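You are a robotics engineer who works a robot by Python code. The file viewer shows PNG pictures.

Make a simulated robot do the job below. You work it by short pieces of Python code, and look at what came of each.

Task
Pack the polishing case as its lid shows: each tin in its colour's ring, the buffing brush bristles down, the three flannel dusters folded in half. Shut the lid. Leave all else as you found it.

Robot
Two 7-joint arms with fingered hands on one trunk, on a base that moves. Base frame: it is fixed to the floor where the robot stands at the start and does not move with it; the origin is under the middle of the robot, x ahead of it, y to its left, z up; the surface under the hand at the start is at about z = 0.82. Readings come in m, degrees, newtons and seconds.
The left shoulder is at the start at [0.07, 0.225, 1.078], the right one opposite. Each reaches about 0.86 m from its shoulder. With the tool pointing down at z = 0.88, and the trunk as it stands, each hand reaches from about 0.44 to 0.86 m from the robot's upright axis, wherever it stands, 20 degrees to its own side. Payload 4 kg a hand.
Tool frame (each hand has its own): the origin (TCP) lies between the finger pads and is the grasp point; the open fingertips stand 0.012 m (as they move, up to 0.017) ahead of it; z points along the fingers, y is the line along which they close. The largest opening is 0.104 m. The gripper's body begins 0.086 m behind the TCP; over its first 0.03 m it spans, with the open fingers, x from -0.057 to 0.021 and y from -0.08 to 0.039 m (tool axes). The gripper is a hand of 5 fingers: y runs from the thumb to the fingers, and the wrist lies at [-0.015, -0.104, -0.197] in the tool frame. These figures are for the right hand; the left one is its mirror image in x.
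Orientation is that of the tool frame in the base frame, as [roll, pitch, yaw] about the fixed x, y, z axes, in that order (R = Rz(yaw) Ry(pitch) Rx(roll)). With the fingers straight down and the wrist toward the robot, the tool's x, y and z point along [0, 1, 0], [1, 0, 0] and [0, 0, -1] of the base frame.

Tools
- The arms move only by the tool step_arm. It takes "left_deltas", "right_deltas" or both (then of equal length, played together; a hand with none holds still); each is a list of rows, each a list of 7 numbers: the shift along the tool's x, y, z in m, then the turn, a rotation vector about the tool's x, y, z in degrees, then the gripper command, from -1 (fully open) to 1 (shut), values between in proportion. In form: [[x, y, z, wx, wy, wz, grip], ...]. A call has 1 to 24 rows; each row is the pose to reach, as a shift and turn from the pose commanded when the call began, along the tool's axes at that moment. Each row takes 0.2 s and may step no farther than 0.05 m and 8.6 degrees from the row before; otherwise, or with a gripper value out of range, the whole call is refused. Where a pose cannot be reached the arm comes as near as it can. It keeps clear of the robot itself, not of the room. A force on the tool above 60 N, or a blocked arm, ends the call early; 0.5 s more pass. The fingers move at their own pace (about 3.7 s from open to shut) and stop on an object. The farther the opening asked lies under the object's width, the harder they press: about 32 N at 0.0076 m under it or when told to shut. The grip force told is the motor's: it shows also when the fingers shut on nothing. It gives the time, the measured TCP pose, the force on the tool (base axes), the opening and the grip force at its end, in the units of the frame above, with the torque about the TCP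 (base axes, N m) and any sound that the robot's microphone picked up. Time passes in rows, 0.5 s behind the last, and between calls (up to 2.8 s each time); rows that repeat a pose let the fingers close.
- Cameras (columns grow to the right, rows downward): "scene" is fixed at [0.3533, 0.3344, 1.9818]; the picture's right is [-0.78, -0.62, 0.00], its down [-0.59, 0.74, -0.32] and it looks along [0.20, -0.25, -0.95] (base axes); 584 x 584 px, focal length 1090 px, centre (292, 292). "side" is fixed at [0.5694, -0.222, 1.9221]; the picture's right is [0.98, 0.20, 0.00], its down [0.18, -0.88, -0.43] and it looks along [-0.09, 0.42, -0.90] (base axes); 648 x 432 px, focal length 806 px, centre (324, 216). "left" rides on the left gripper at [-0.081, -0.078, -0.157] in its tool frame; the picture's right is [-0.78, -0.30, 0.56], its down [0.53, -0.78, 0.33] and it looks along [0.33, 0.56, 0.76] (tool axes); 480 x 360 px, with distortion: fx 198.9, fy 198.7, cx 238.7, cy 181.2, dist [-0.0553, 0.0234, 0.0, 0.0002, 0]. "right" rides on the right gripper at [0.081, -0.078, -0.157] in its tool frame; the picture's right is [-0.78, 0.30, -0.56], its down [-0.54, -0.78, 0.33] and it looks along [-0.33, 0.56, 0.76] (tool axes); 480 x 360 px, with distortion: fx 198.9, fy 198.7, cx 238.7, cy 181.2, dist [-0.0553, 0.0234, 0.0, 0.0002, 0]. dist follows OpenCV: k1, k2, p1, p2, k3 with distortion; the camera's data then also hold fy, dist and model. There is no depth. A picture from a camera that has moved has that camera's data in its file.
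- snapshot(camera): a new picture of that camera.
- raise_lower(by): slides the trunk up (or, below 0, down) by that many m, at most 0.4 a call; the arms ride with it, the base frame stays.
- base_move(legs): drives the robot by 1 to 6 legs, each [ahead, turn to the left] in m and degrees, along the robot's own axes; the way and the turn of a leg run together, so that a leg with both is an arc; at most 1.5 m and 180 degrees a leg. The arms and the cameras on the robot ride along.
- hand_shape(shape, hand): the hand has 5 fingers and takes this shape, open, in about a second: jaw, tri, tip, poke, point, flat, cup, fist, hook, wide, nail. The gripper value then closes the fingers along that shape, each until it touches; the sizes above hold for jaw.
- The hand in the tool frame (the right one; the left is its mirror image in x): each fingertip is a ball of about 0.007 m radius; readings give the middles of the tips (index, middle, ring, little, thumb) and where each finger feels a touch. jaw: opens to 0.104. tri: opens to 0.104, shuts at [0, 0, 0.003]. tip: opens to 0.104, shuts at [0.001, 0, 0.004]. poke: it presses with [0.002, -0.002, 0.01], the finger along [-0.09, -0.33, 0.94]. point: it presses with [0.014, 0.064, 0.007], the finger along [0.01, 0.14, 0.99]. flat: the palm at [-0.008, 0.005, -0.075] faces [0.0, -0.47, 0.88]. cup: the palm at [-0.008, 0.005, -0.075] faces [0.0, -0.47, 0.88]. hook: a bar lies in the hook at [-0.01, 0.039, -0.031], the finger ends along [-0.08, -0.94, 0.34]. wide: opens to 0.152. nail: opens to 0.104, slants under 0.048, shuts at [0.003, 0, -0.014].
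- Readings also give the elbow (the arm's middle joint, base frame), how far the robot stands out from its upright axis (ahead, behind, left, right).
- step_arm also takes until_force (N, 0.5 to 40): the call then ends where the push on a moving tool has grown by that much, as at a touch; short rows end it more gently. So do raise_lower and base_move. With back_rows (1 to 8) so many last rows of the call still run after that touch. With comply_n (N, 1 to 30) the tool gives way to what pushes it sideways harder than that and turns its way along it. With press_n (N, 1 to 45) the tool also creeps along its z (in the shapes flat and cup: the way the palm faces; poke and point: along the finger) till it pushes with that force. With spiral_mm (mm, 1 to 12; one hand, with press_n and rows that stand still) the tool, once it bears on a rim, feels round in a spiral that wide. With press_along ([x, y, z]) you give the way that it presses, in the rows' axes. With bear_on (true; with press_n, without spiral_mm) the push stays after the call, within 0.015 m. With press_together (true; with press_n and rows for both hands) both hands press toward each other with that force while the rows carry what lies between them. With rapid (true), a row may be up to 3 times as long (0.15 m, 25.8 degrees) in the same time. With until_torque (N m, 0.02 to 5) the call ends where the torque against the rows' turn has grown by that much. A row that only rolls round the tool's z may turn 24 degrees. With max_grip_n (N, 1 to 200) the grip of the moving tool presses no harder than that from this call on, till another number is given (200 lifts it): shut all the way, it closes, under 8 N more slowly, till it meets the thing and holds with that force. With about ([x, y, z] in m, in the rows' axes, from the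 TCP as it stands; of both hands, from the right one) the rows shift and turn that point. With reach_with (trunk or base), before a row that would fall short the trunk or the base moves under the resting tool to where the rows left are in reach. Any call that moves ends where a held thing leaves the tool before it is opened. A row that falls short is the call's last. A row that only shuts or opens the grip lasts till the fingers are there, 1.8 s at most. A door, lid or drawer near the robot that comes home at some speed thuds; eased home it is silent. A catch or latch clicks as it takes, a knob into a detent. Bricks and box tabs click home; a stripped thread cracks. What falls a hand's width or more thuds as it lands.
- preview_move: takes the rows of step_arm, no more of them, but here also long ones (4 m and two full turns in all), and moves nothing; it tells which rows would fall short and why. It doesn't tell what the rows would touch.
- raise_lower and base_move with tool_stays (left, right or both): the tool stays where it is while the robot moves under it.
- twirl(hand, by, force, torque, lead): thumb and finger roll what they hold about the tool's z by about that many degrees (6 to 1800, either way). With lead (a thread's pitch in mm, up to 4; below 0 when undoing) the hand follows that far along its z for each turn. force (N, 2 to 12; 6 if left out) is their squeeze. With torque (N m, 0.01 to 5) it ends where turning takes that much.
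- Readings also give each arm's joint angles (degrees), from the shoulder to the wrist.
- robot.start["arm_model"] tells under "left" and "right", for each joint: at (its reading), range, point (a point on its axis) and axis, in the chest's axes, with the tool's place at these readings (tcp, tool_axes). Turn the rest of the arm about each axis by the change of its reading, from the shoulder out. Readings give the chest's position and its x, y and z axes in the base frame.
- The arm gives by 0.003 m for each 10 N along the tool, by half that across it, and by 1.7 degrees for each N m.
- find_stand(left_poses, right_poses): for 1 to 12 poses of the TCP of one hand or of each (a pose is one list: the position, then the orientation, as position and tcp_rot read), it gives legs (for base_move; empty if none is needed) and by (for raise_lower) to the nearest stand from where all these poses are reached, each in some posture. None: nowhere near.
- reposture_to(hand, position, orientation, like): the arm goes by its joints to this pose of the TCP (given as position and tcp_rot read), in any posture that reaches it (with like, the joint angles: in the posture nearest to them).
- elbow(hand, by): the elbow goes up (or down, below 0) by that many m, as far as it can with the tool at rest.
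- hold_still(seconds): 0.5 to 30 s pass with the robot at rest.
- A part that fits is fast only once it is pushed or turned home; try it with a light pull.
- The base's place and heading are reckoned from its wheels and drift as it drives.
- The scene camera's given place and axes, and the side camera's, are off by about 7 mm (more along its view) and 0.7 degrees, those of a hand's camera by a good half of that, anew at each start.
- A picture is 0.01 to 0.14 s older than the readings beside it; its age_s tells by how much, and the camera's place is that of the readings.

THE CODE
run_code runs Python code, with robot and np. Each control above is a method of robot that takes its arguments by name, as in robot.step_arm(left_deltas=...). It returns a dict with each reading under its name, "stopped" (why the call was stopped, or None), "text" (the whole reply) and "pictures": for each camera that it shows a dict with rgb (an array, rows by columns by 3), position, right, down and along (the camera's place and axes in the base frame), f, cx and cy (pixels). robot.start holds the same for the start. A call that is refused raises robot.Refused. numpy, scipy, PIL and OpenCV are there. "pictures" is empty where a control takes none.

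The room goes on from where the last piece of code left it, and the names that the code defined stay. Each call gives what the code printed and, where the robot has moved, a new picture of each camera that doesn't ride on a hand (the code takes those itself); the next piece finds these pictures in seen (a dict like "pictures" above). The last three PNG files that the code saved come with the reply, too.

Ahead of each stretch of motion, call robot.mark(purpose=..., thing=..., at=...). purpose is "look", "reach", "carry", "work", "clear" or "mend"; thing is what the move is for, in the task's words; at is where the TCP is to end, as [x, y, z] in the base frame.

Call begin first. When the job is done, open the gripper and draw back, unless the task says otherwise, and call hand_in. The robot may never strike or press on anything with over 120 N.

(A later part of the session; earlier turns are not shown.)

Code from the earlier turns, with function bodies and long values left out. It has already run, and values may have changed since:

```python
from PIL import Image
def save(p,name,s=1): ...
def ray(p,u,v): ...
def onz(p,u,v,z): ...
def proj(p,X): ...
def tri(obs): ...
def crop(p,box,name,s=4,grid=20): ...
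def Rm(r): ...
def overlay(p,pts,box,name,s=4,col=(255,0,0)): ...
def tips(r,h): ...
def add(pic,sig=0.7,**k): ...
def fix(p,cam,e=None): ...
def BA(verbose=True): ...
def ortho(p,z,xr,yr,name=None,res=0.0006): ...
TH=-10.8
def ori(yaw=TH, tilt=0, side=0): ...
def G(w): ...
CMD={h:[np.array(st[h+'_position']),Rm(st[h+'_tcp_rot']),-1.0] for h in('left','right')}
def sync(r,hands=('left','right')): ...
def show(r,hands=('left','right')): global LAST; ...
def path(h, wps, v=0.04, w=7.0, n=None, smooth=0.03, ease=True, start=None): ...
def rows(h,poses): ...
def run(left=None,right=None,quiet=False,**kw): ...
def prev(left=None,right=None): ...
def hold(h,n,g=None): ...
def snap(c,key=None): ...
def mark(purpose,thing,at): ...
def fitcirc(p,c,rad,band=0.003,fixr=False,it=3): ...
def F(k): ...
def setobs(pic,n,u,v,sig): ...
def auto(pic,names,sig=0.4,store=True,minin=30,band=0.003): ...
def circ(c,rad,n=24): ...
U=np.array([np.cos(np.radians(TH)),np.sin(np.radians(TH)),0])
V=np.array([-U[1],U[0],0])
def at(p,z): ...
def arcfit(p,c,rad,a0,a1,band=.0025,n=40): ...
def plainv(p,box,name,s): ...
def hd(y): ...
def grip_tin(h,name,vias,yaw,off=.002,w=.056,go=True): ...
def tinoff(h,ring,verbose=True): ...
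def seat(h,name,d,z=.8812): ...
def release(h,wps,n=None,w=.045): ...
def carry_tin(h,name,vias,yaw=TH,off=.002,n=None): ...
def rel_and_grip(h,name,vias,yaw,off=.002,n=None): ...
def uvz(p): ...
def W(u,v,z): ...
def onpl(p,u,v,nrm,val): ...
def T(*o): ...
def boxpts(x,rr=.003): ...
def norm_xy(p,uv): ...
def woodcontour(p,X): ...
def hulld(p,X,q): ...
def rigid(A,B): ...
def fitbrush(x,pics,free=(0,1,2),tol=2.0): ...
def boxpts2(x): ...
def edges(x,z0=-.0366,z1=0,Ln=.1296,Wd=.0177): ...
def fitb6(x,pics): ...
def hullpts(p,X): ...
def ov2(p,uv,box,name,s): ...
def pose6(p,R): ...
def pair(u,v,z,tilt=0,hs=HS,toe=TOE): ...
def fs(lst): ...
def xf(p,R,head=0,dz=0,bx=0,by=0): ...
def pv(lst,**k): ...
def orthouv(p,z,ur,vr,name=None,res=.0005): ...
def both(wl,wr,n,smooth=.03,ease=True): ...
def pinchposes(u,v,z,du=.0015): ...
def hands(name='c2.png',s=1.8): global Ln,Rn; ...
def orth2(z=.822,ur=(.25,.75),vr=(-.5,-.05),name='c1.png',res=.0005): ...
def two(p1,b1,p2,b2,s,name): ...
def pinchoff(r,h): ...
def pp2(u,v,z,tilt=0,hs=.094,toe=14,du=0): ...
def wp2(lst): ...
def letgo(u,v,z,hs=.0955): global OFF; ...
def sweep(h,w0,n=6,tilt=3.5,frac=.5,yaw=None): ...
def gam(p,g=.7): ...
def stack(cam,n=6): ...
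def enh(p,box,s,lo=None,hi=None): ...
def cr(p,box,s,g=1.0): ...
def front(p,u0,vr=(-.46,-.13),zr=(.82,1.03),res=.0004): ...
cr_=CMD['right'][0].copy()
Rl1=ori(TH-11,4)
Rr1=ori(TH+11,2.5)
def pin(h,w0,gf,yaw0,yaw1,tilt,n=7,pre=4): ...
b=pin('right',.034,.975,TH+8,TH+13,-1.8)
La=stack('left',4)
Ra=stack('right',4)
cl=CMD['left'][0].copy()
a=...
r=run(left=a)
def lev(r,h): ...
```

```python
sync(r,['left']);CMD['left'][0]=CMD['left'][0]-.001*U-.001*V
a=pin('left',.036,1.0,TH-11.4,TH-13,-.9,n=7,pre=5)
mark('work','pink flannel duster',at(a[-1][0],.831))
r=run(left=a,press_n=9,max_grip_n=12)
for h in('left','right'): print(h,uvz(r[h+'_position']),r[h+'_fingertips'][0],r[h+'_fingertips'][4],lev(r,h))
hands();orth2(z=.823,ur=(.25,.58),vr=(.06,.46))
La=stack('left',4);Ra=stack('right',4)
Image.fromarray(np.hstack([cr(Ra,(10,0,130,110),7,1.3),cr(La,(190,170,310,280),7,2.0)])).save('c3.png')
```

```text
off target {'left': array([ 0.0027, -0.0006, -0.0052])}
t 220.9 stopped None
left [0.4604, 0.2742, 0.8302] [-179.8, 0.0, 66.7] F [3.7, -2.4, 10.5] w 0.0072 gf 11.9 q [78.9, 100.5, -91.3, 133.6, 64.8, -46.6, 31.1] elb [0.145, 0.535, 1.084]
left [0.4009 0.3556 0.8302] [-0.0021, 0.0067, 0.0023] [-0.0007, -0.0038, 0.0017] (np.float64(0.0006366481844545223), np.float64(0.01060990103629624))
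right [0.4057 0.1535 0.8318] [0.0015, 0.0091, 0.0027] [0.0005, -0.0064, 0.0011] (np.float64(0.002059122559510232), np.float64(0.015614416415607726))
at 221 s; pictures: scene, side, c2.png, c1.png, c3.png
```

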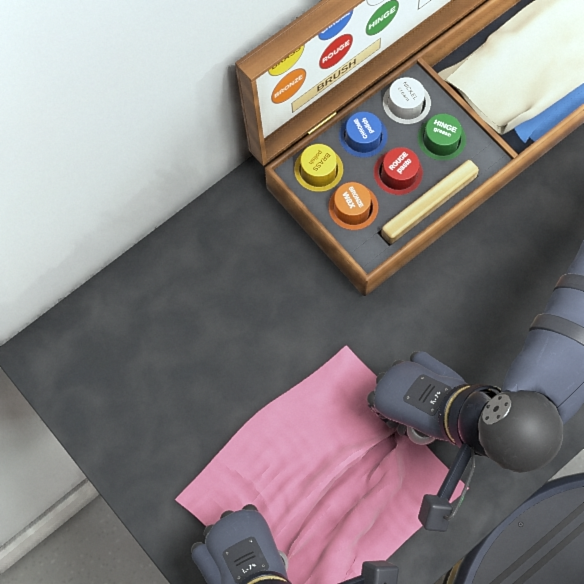

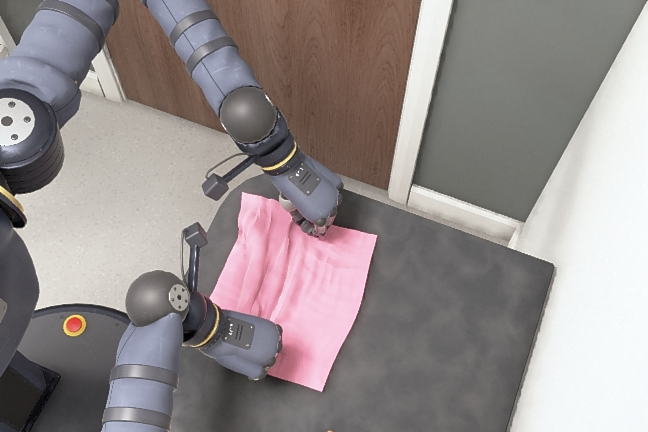

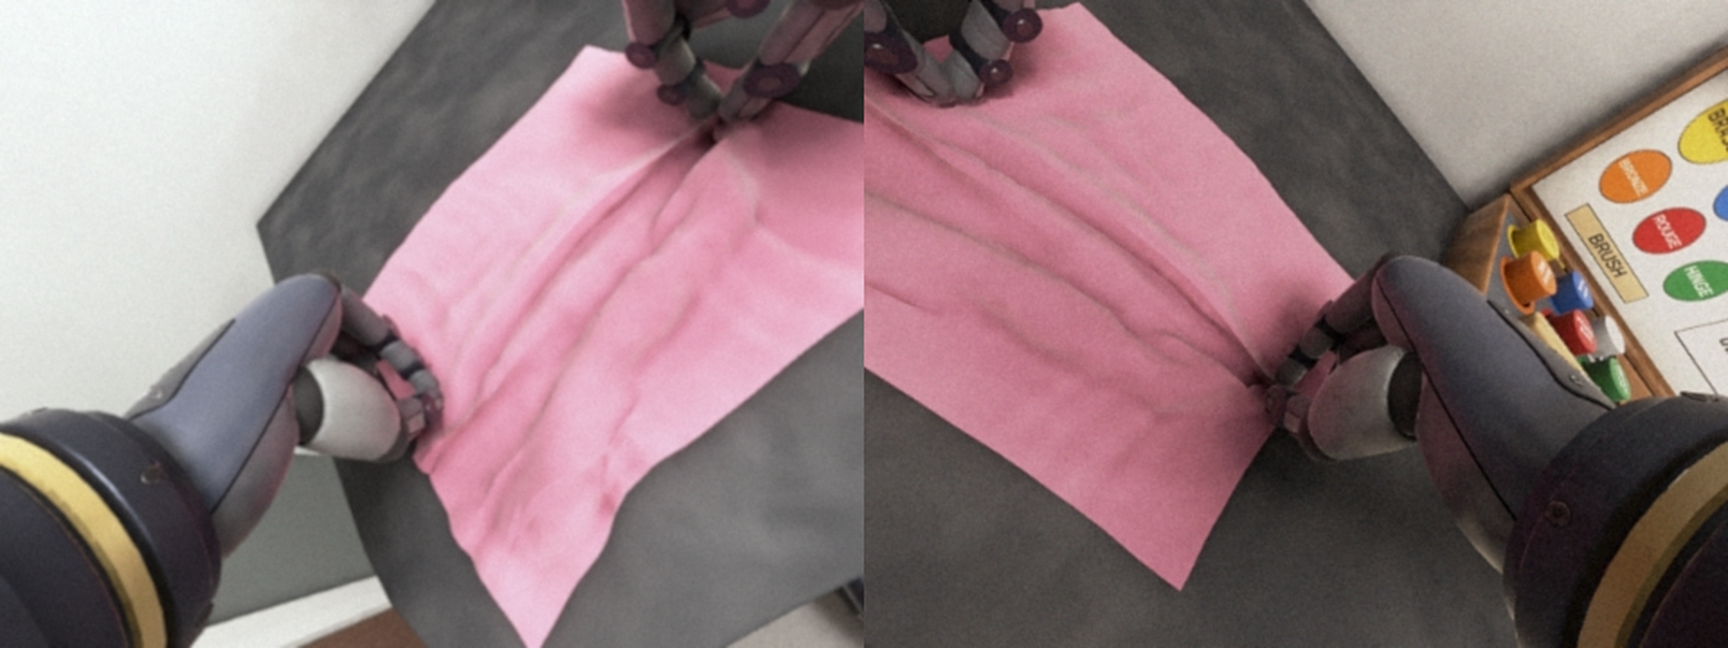

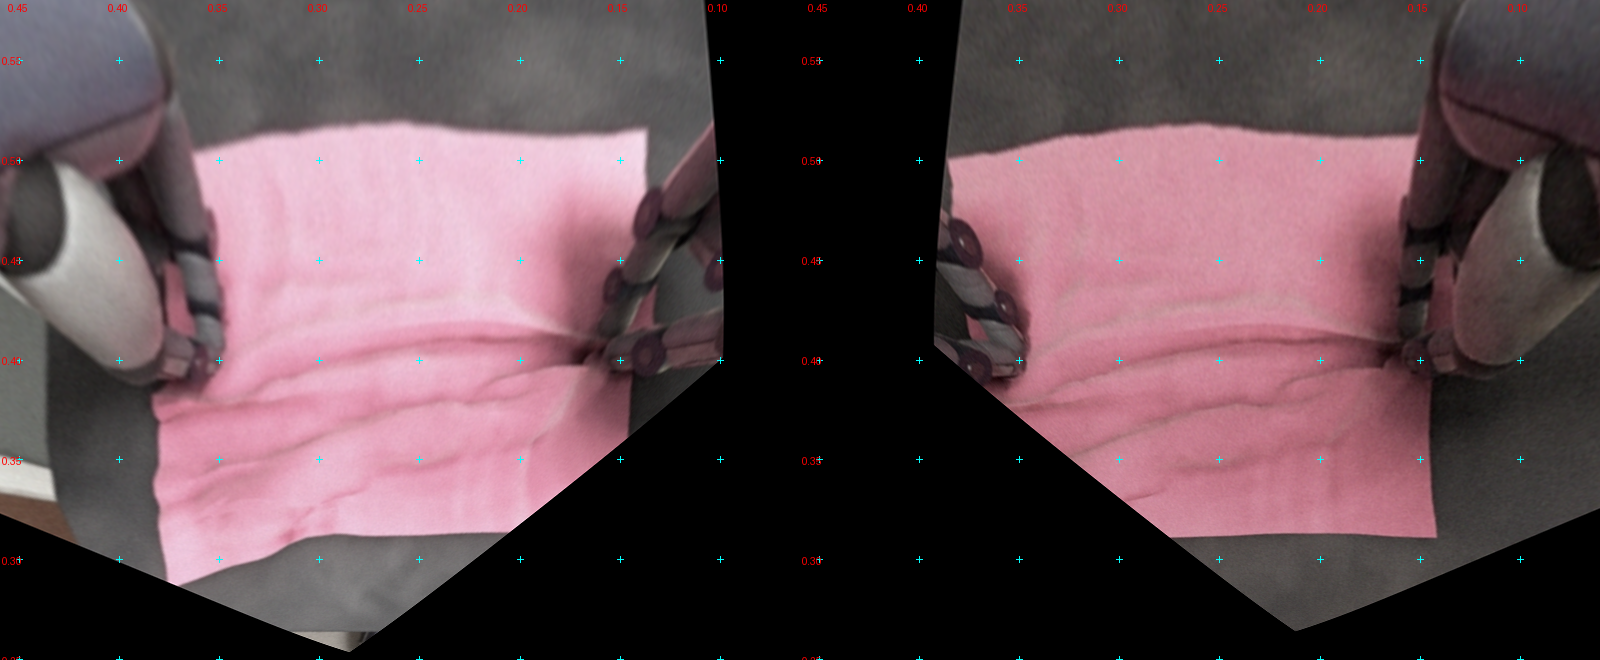

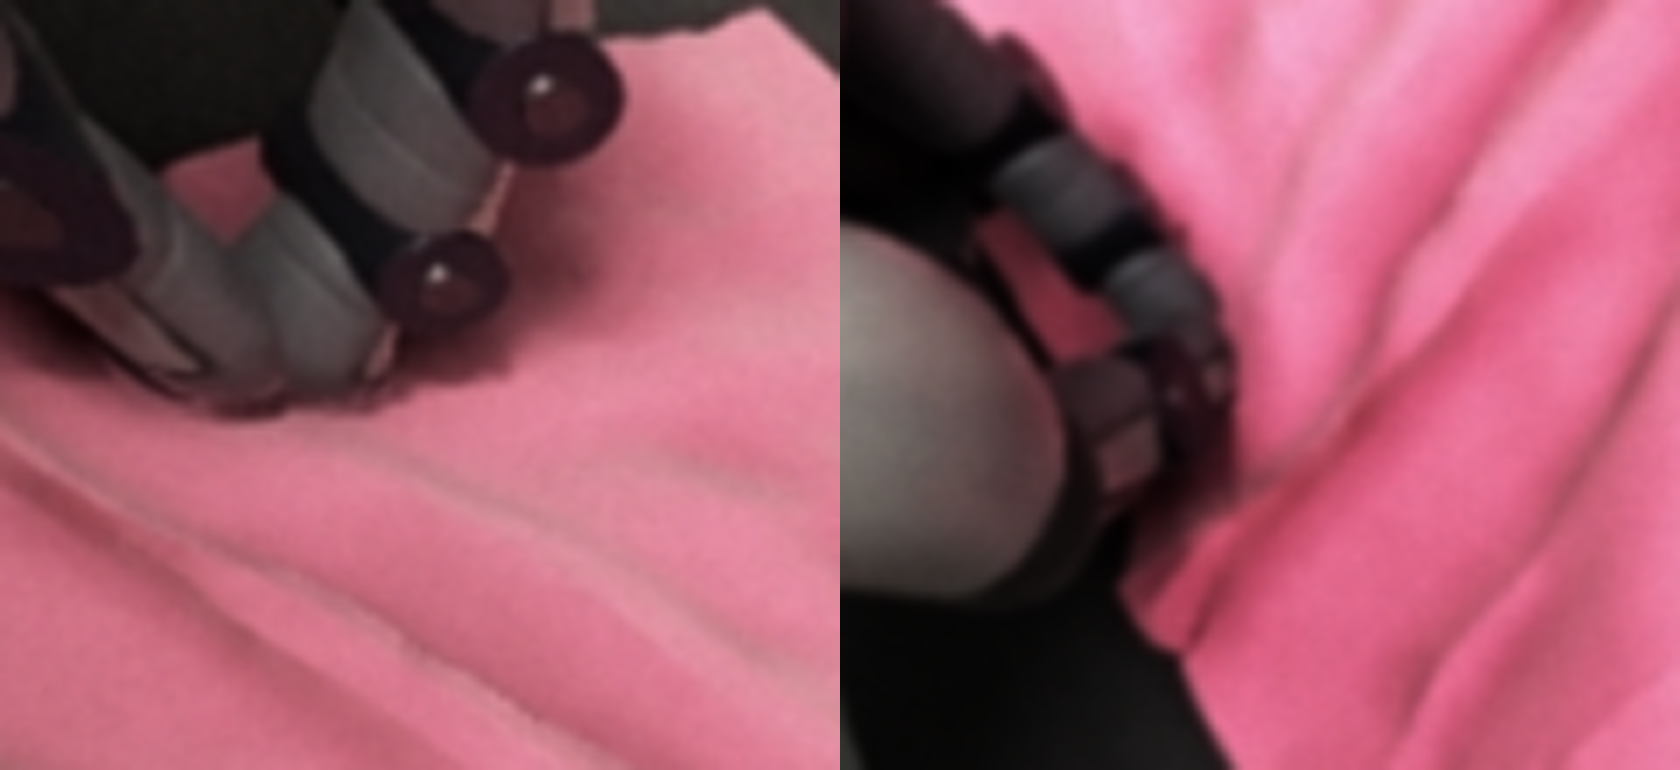

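```python
cl=CMD['left'][0].copy()
a=path('left',[(at(cl,.848),None,G(.02)),(W(.383,.356,.850),ori(TH-10,-.5),G(.033)),(W(.382,.356,.837),None,None)],n=7,smooth=.004,ease=False)
mark('mend','pink flannel duster',a[-1][0])
r=run(left=a)
print(uvz(r['left_position']),r['left_fingertips'][0],r['left_fingertips'][4],lev(r,'left'))
hands();orth2(z=.823,ur=(.25,.58),vr=(.06,.46))
Da=stack('side',4);Image.fromarray(cr(Da,(240,170,360,270),8,1.8)).save('c3.png')
```

```text
off target {'left': array([-0.0019,  0.0016, -0.0039])}
t 222.7 stopped None
left [0.44, 0.2797, 0.8331] [-178.8, 0.2, 68.9] F [2.5, -0.3, 2.4] w 0.03 gf 0.1 q [78.2, 103.9, -90.4, 137.1, 64.2, -48.3, 33.7] elb [0.126, 0.536, 1.089]
[0.3798 0.3572 0.8331] [0.0001, 0.023, 0.0044] [0.0, -0.0253, 0.003] (np.float64(0.002411546212444781), np.float64(0.048320389071281285))
at 223 s; pictures: scene, side, c2.png, c1.png, c3.png
```

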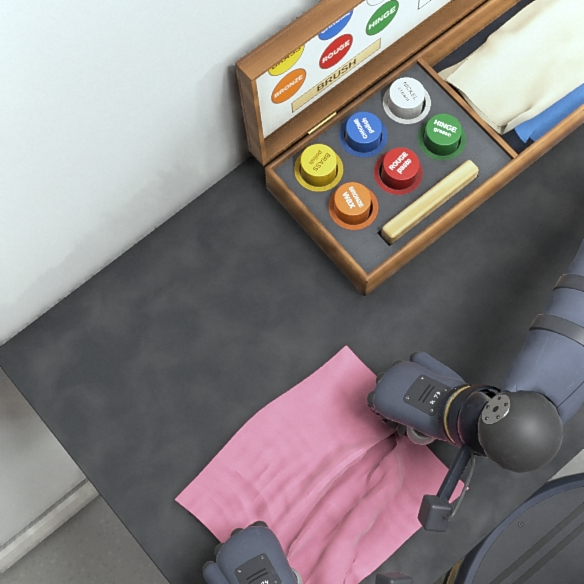

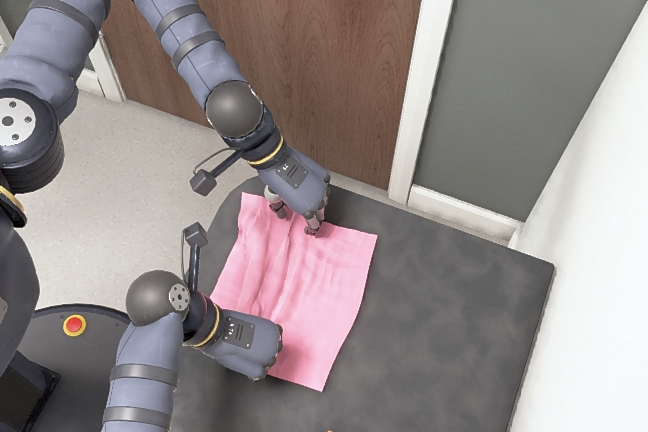

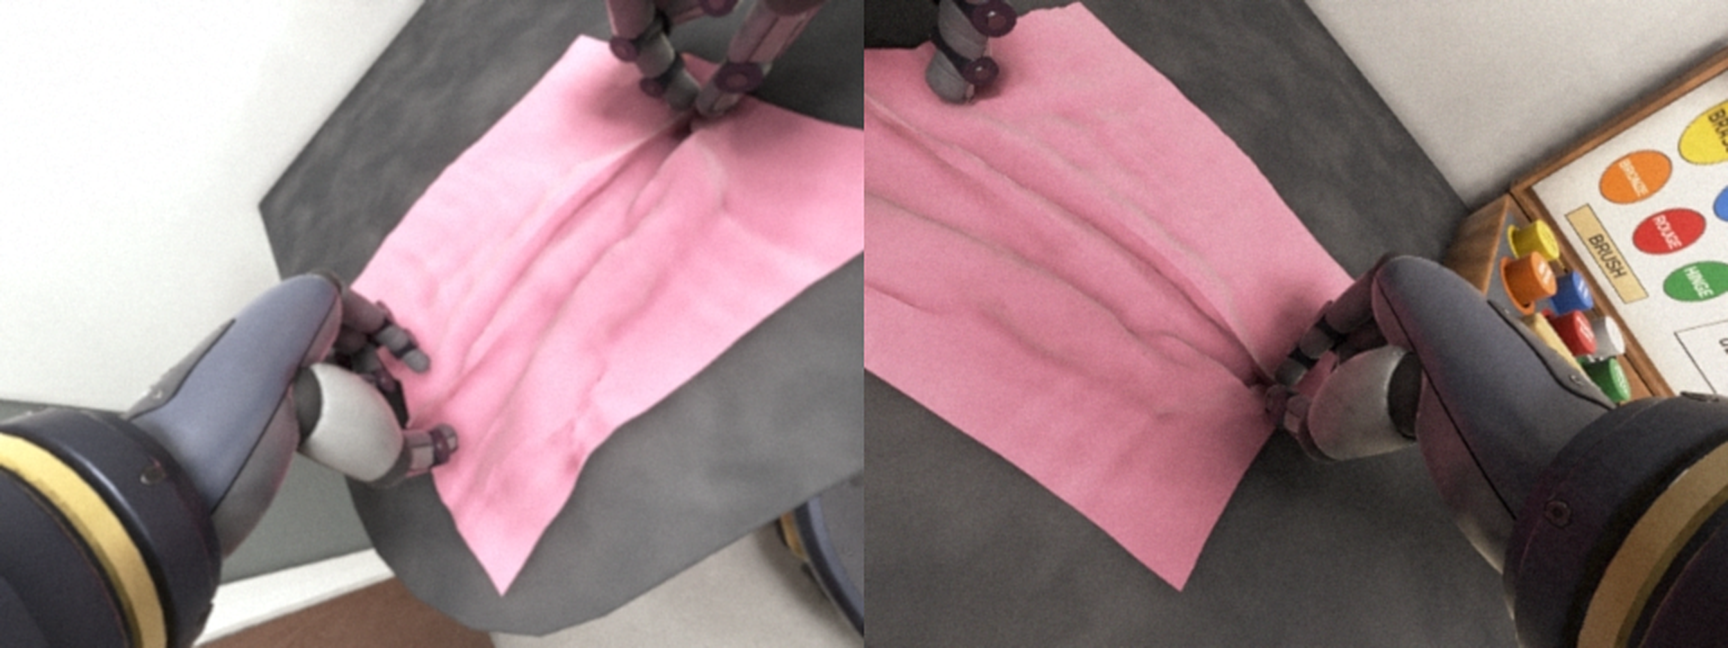

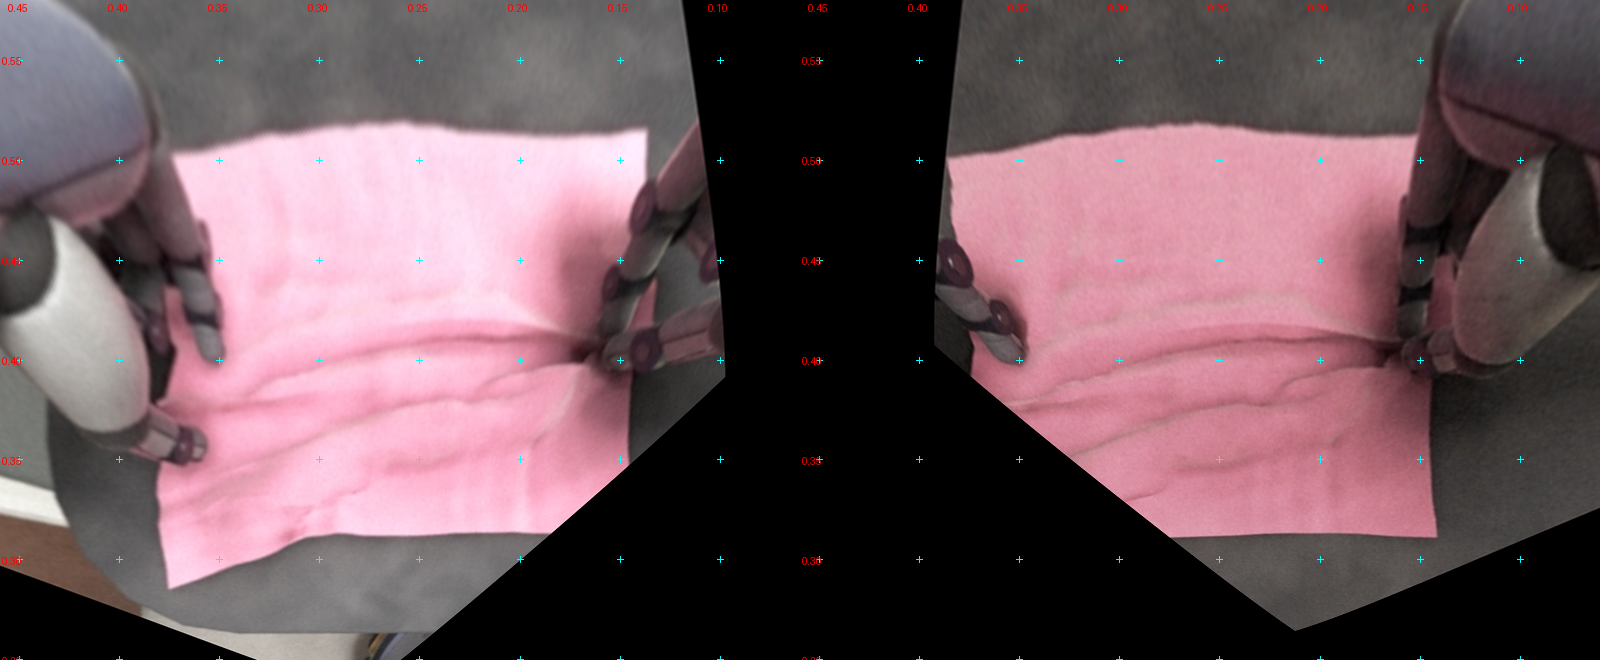

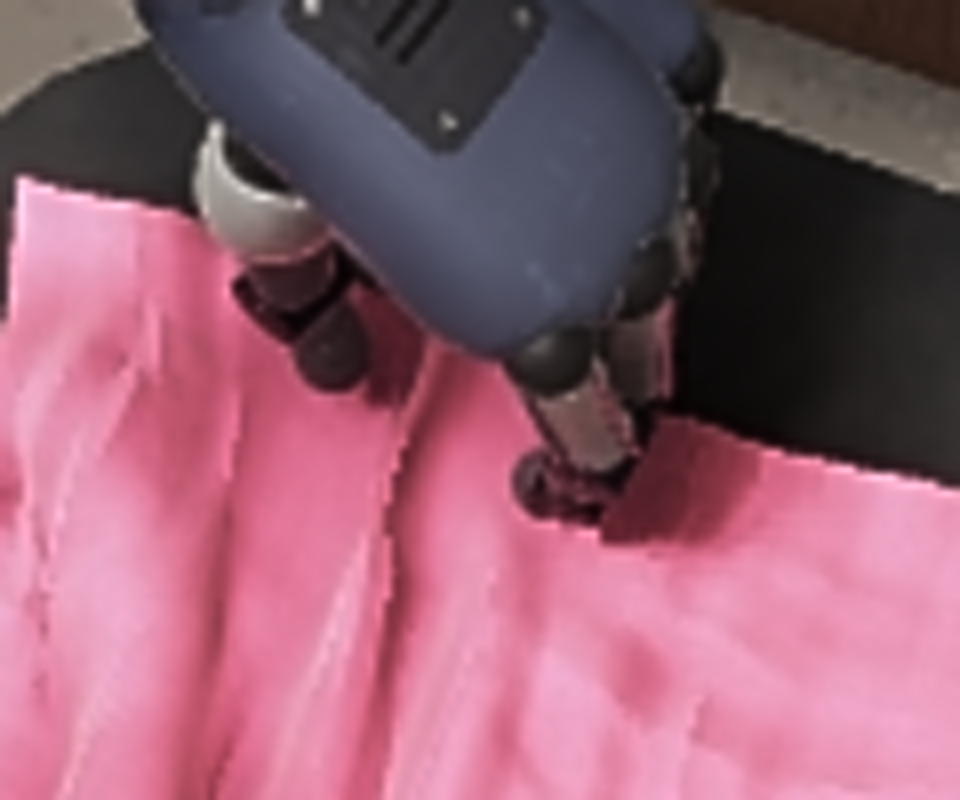

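```python
a=pin('left',.033,1.0,TH-10.3,TH-12,-.5,n=7,pre=4)
mark('work','pink flannel duster',at(a[-1][0],.831))
r=run(left=a,press_n=7,max_grip_n=10)
for h in('left','right'): print(h,uvz(r[h+'_position']),r[h+'_fingertips'][0],r[h+'_fingertips'][4],lev(r,h))
hands();orth2(z=.823,ur=(.25,.58),vr=(.06,.46))
La=stack('left',4);Ra=stack('right',4)
Image.fromarray(np.hstack([cr(Ra,(0,0,120,110),7,1.3),cr(La,(190,170,310,280),7,2.0)])).save('c3.png')
```

```text
t 225.4 stopped None
left [0.4402, 0.2789, 0.8303] [-179.8, 0.1, 67.2] F [-0.1, 0.0, 6.9] w 0.012 gf 9.9 q [77.4, 104.3, -90.9, 136.8, 64.1, -45.7, 31.5] elb [0.124, 0.536, 1.09]
left [0.3801 0.3564 0.8303] [-0.0014, 0.0082, 0.0024] [-0.0008, -0.0079, 0.0011] (np.float64(0.0013551423051233324), np.float64(0.016163539216396888))
right [0.4057 0.1537 0.8318] [0.0015, 0.0091, 0.0027] [0.0005, -0.0064, 0.0011] (np.float64(0.002032161584279887), np.float64(0.015614416415607726))
at 225 s; pictures: scene, side, c2.png, c1.png, c3.png
```

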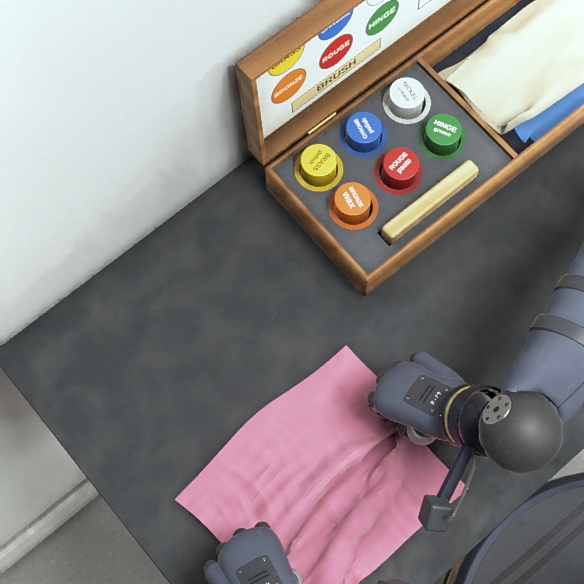

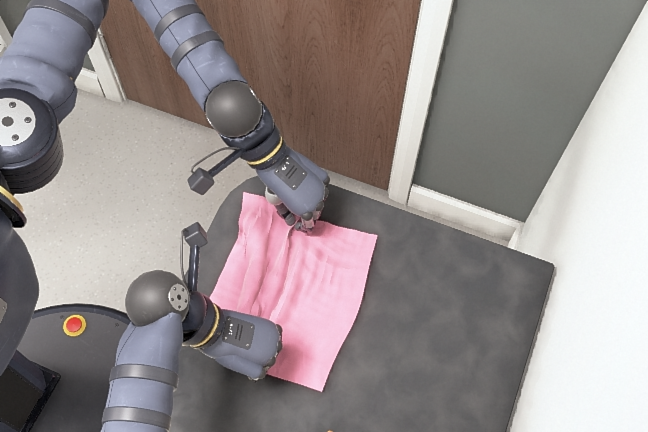

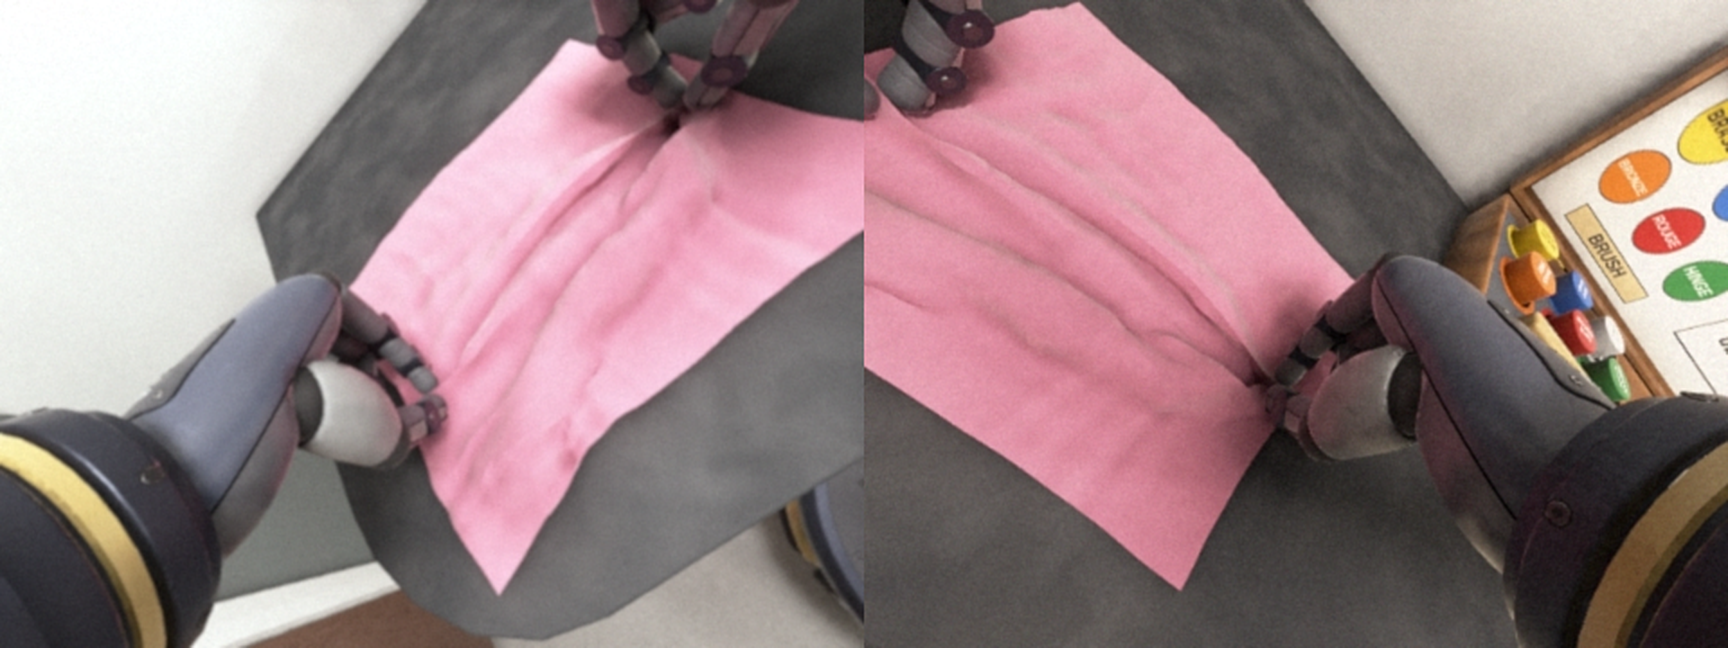

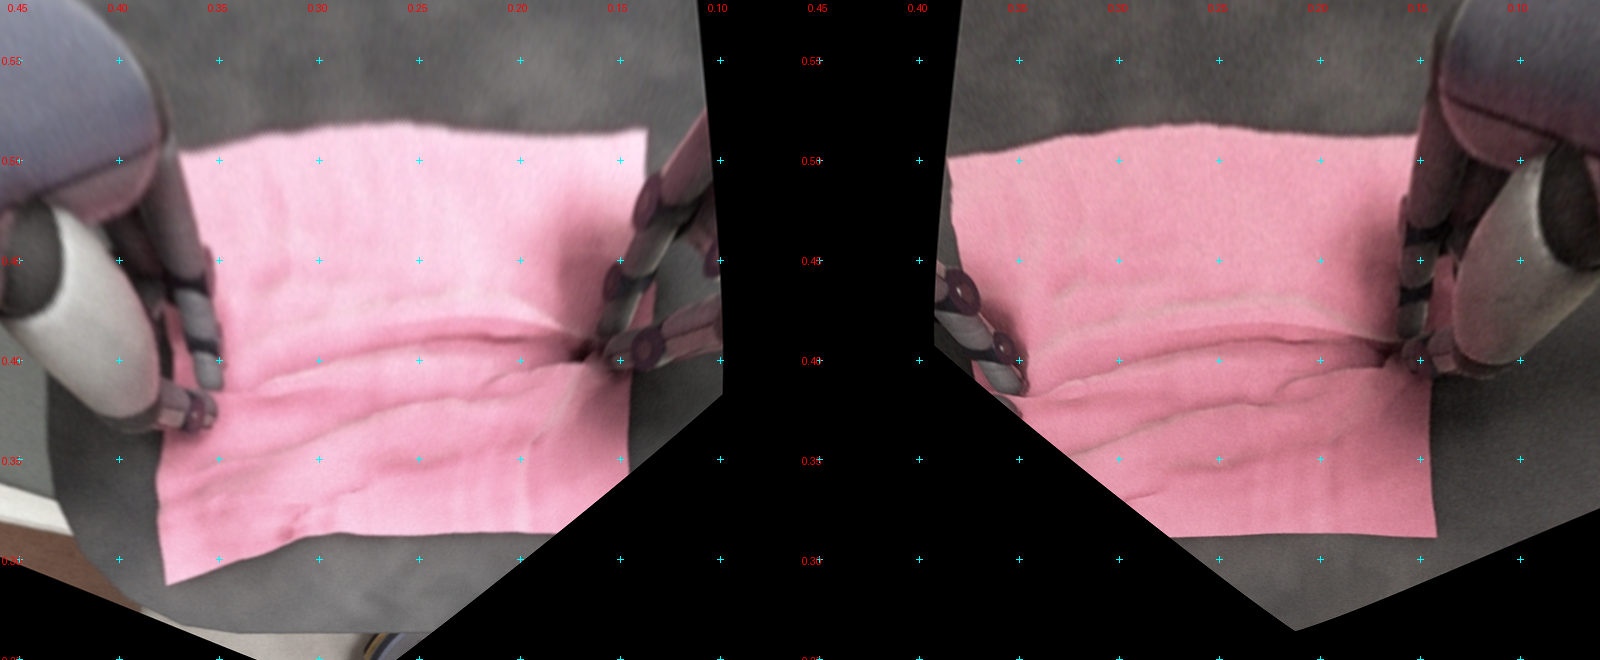

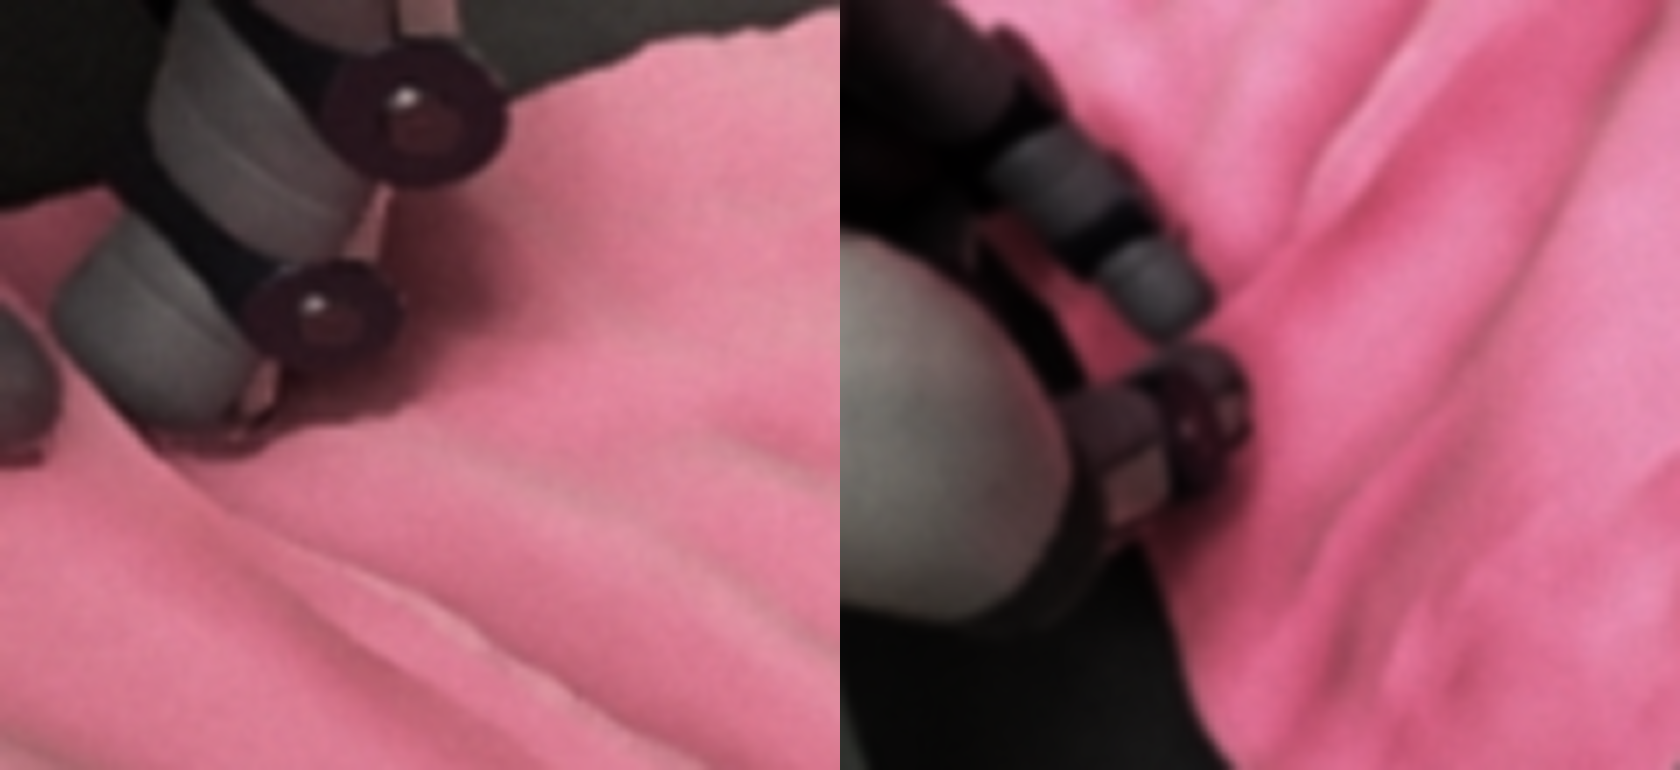

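```python
OFF={h:pinchoff(r,h) for h in('left','right')}
mark('work','pink flannel duster',W(.386,.355,.867))
wl,wr=wp2([(.393,.255,.842,0,.1005,12,-.011),(.395,.254,.866,0,.101,12,-.008)])
r=run(**both(wl,wr,5,smooth=.005),max_grip_n=9)
for h in('left','right'): print(h,uvz(r[h+'_position']),r[h+'_fingertips'][0],r[h+'_fingertips'][4],lev(r,h))
hands()
```

```text
t 226.9 stopped None
left [0.4473, 0.2777, 0.8653] [-179.9, -0.2, 67.2] F [1.8, 0.0, 0.5] w 0.0089 gf 9.3 q [79.7, 104.2, -84.4, 137.0, 71.4, -51.8, 28.9] elb [0.125, 0.536, 1.09]
right [0.4244, 0.0748, 0.8649] [-179.7, 0.0, 91.2] F [-0.9, -0.2, -1.2] w 0.0101 gf 8.5 q [86.5, -5.6, -90.0, 105.7, -129.8, 95.8, -84.3] elb [0.351, -0.252, 1.057]
left [0.3873 0.3566 0.8653] [-0.0007, 0.0068, 0.0033] [-0.0009, -0.0073, 0.0026] (np.float64(0.0007239055189551306), np.float64(0.014118781817139889))
right [0.4029 0.153  0.8649] [0.0013, 0.0091, 0.0035] [0.0005, -0.0064, 0.0011] (np.float64(0.002481124540780832), np.float64(0.015705094714773292))
at 227 s; pictures: scene, side, c2.png
```

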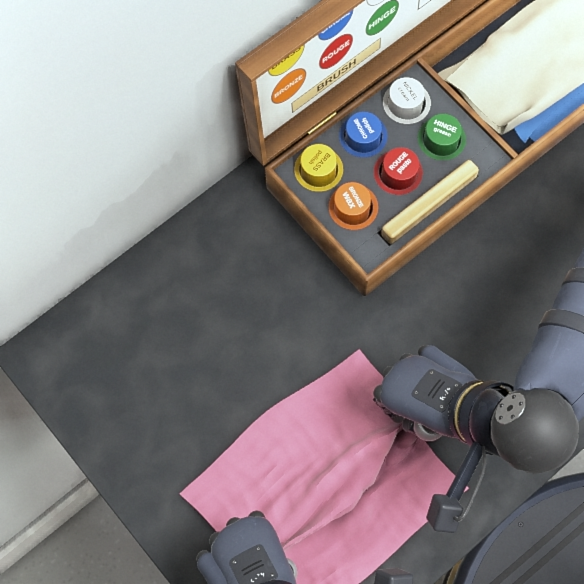

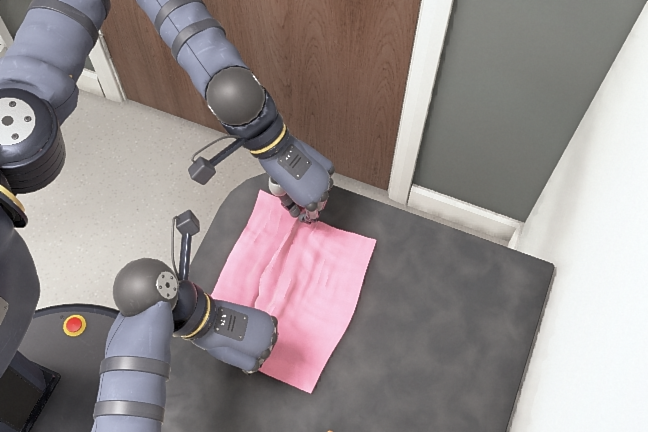

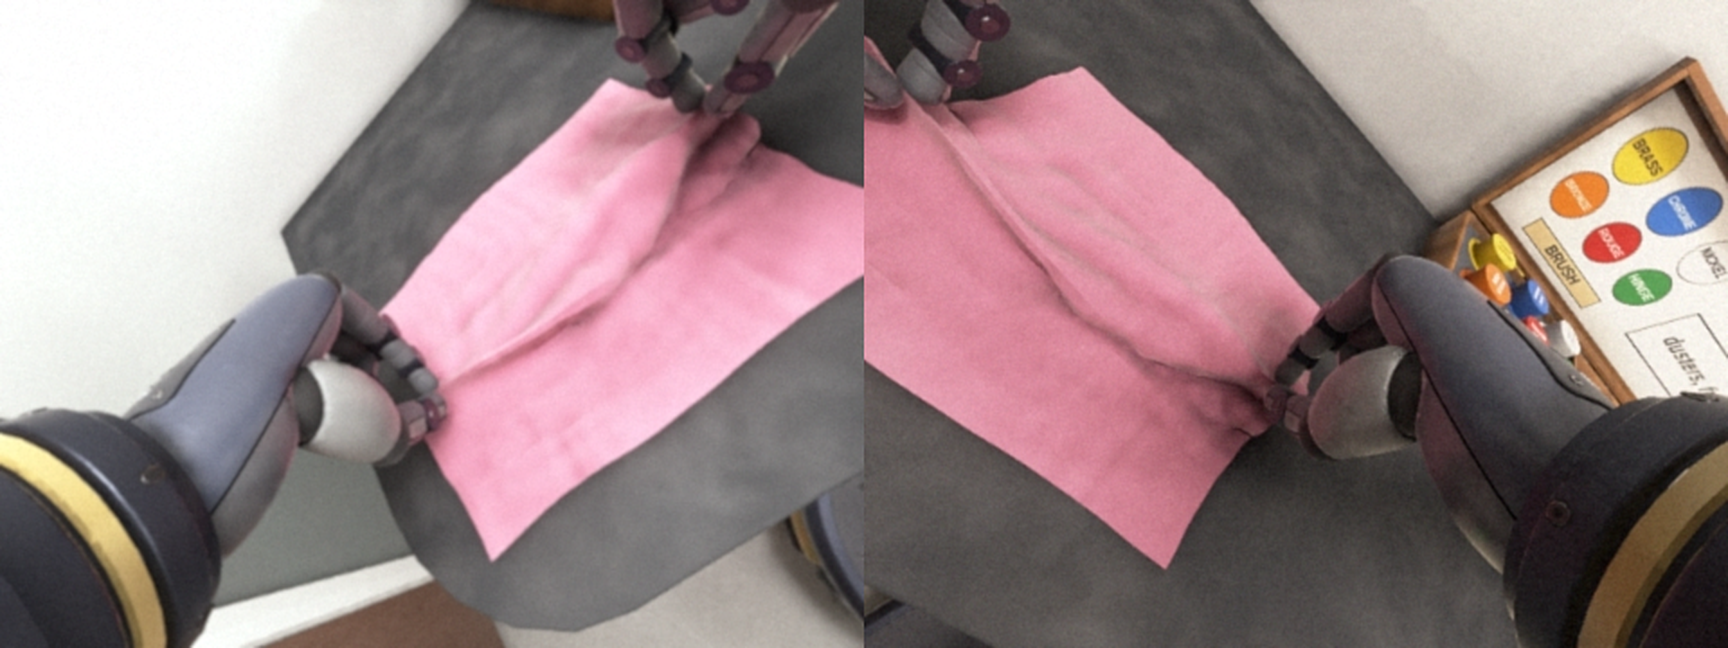

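```python
OFF={h:pinchoff(r,h) for h in('left','right')}
wl,wr=wp2([(.398,.252,.93,0,.102,11,-.003),(.41,.235,.985,0,.103,10,0)])
d=both(wl,wr,8)
mark('work','pink flannel duster',d['left'][-1][0])
r=run(**d)
for h in('left','right'): print(h,uvz(r[h+'_position']),lev(r,h))
hands()
Sa=stack('scene',3);Da=stack('side',3);La=stack('left',3);Ra=stack('right',3)
Image.fromarray(np.hstack([cr(Sa,(180,360,460,584),3.2,1.2)[:716],cr(Da,(170,170,410,410),3,1.2)[:716]])).save('c1.png')
```

```text
t 228.9 stopped None
left [0.4675, 0.2565, 0.9853] [-179.9, -0.2, 69.3] F [1.1, -0.5, 1.3] w 0.0089 gf 9.3 q [90.7, 93.7, -67.0, 131.9, 86.9, -75.8, 31.5] elb [0.182, 0.529, 1.085]
right [0.4276, 0.0529, 0.9842] [-179.9, 0.1, 89.4] F [-0.9, -0.9, -0.7] w 0.0101 gf 9.2 q [111.8, -1.4, -88.4, 105.2, -105.4, 89.0, -83.6] elb [0.326, -0.271, 1.2]
left [0.4112 0.3396 0.9853] (np.float64(0.0007239055189551306), np.float64(0.014118781817139889))
right [0.4101 0.1321 0.9842] (np.float64(0.0024284415003500513), np.float64(0.015705094714773292))
at 230 s; pictures: scene, side, c2.png, c1.png
```

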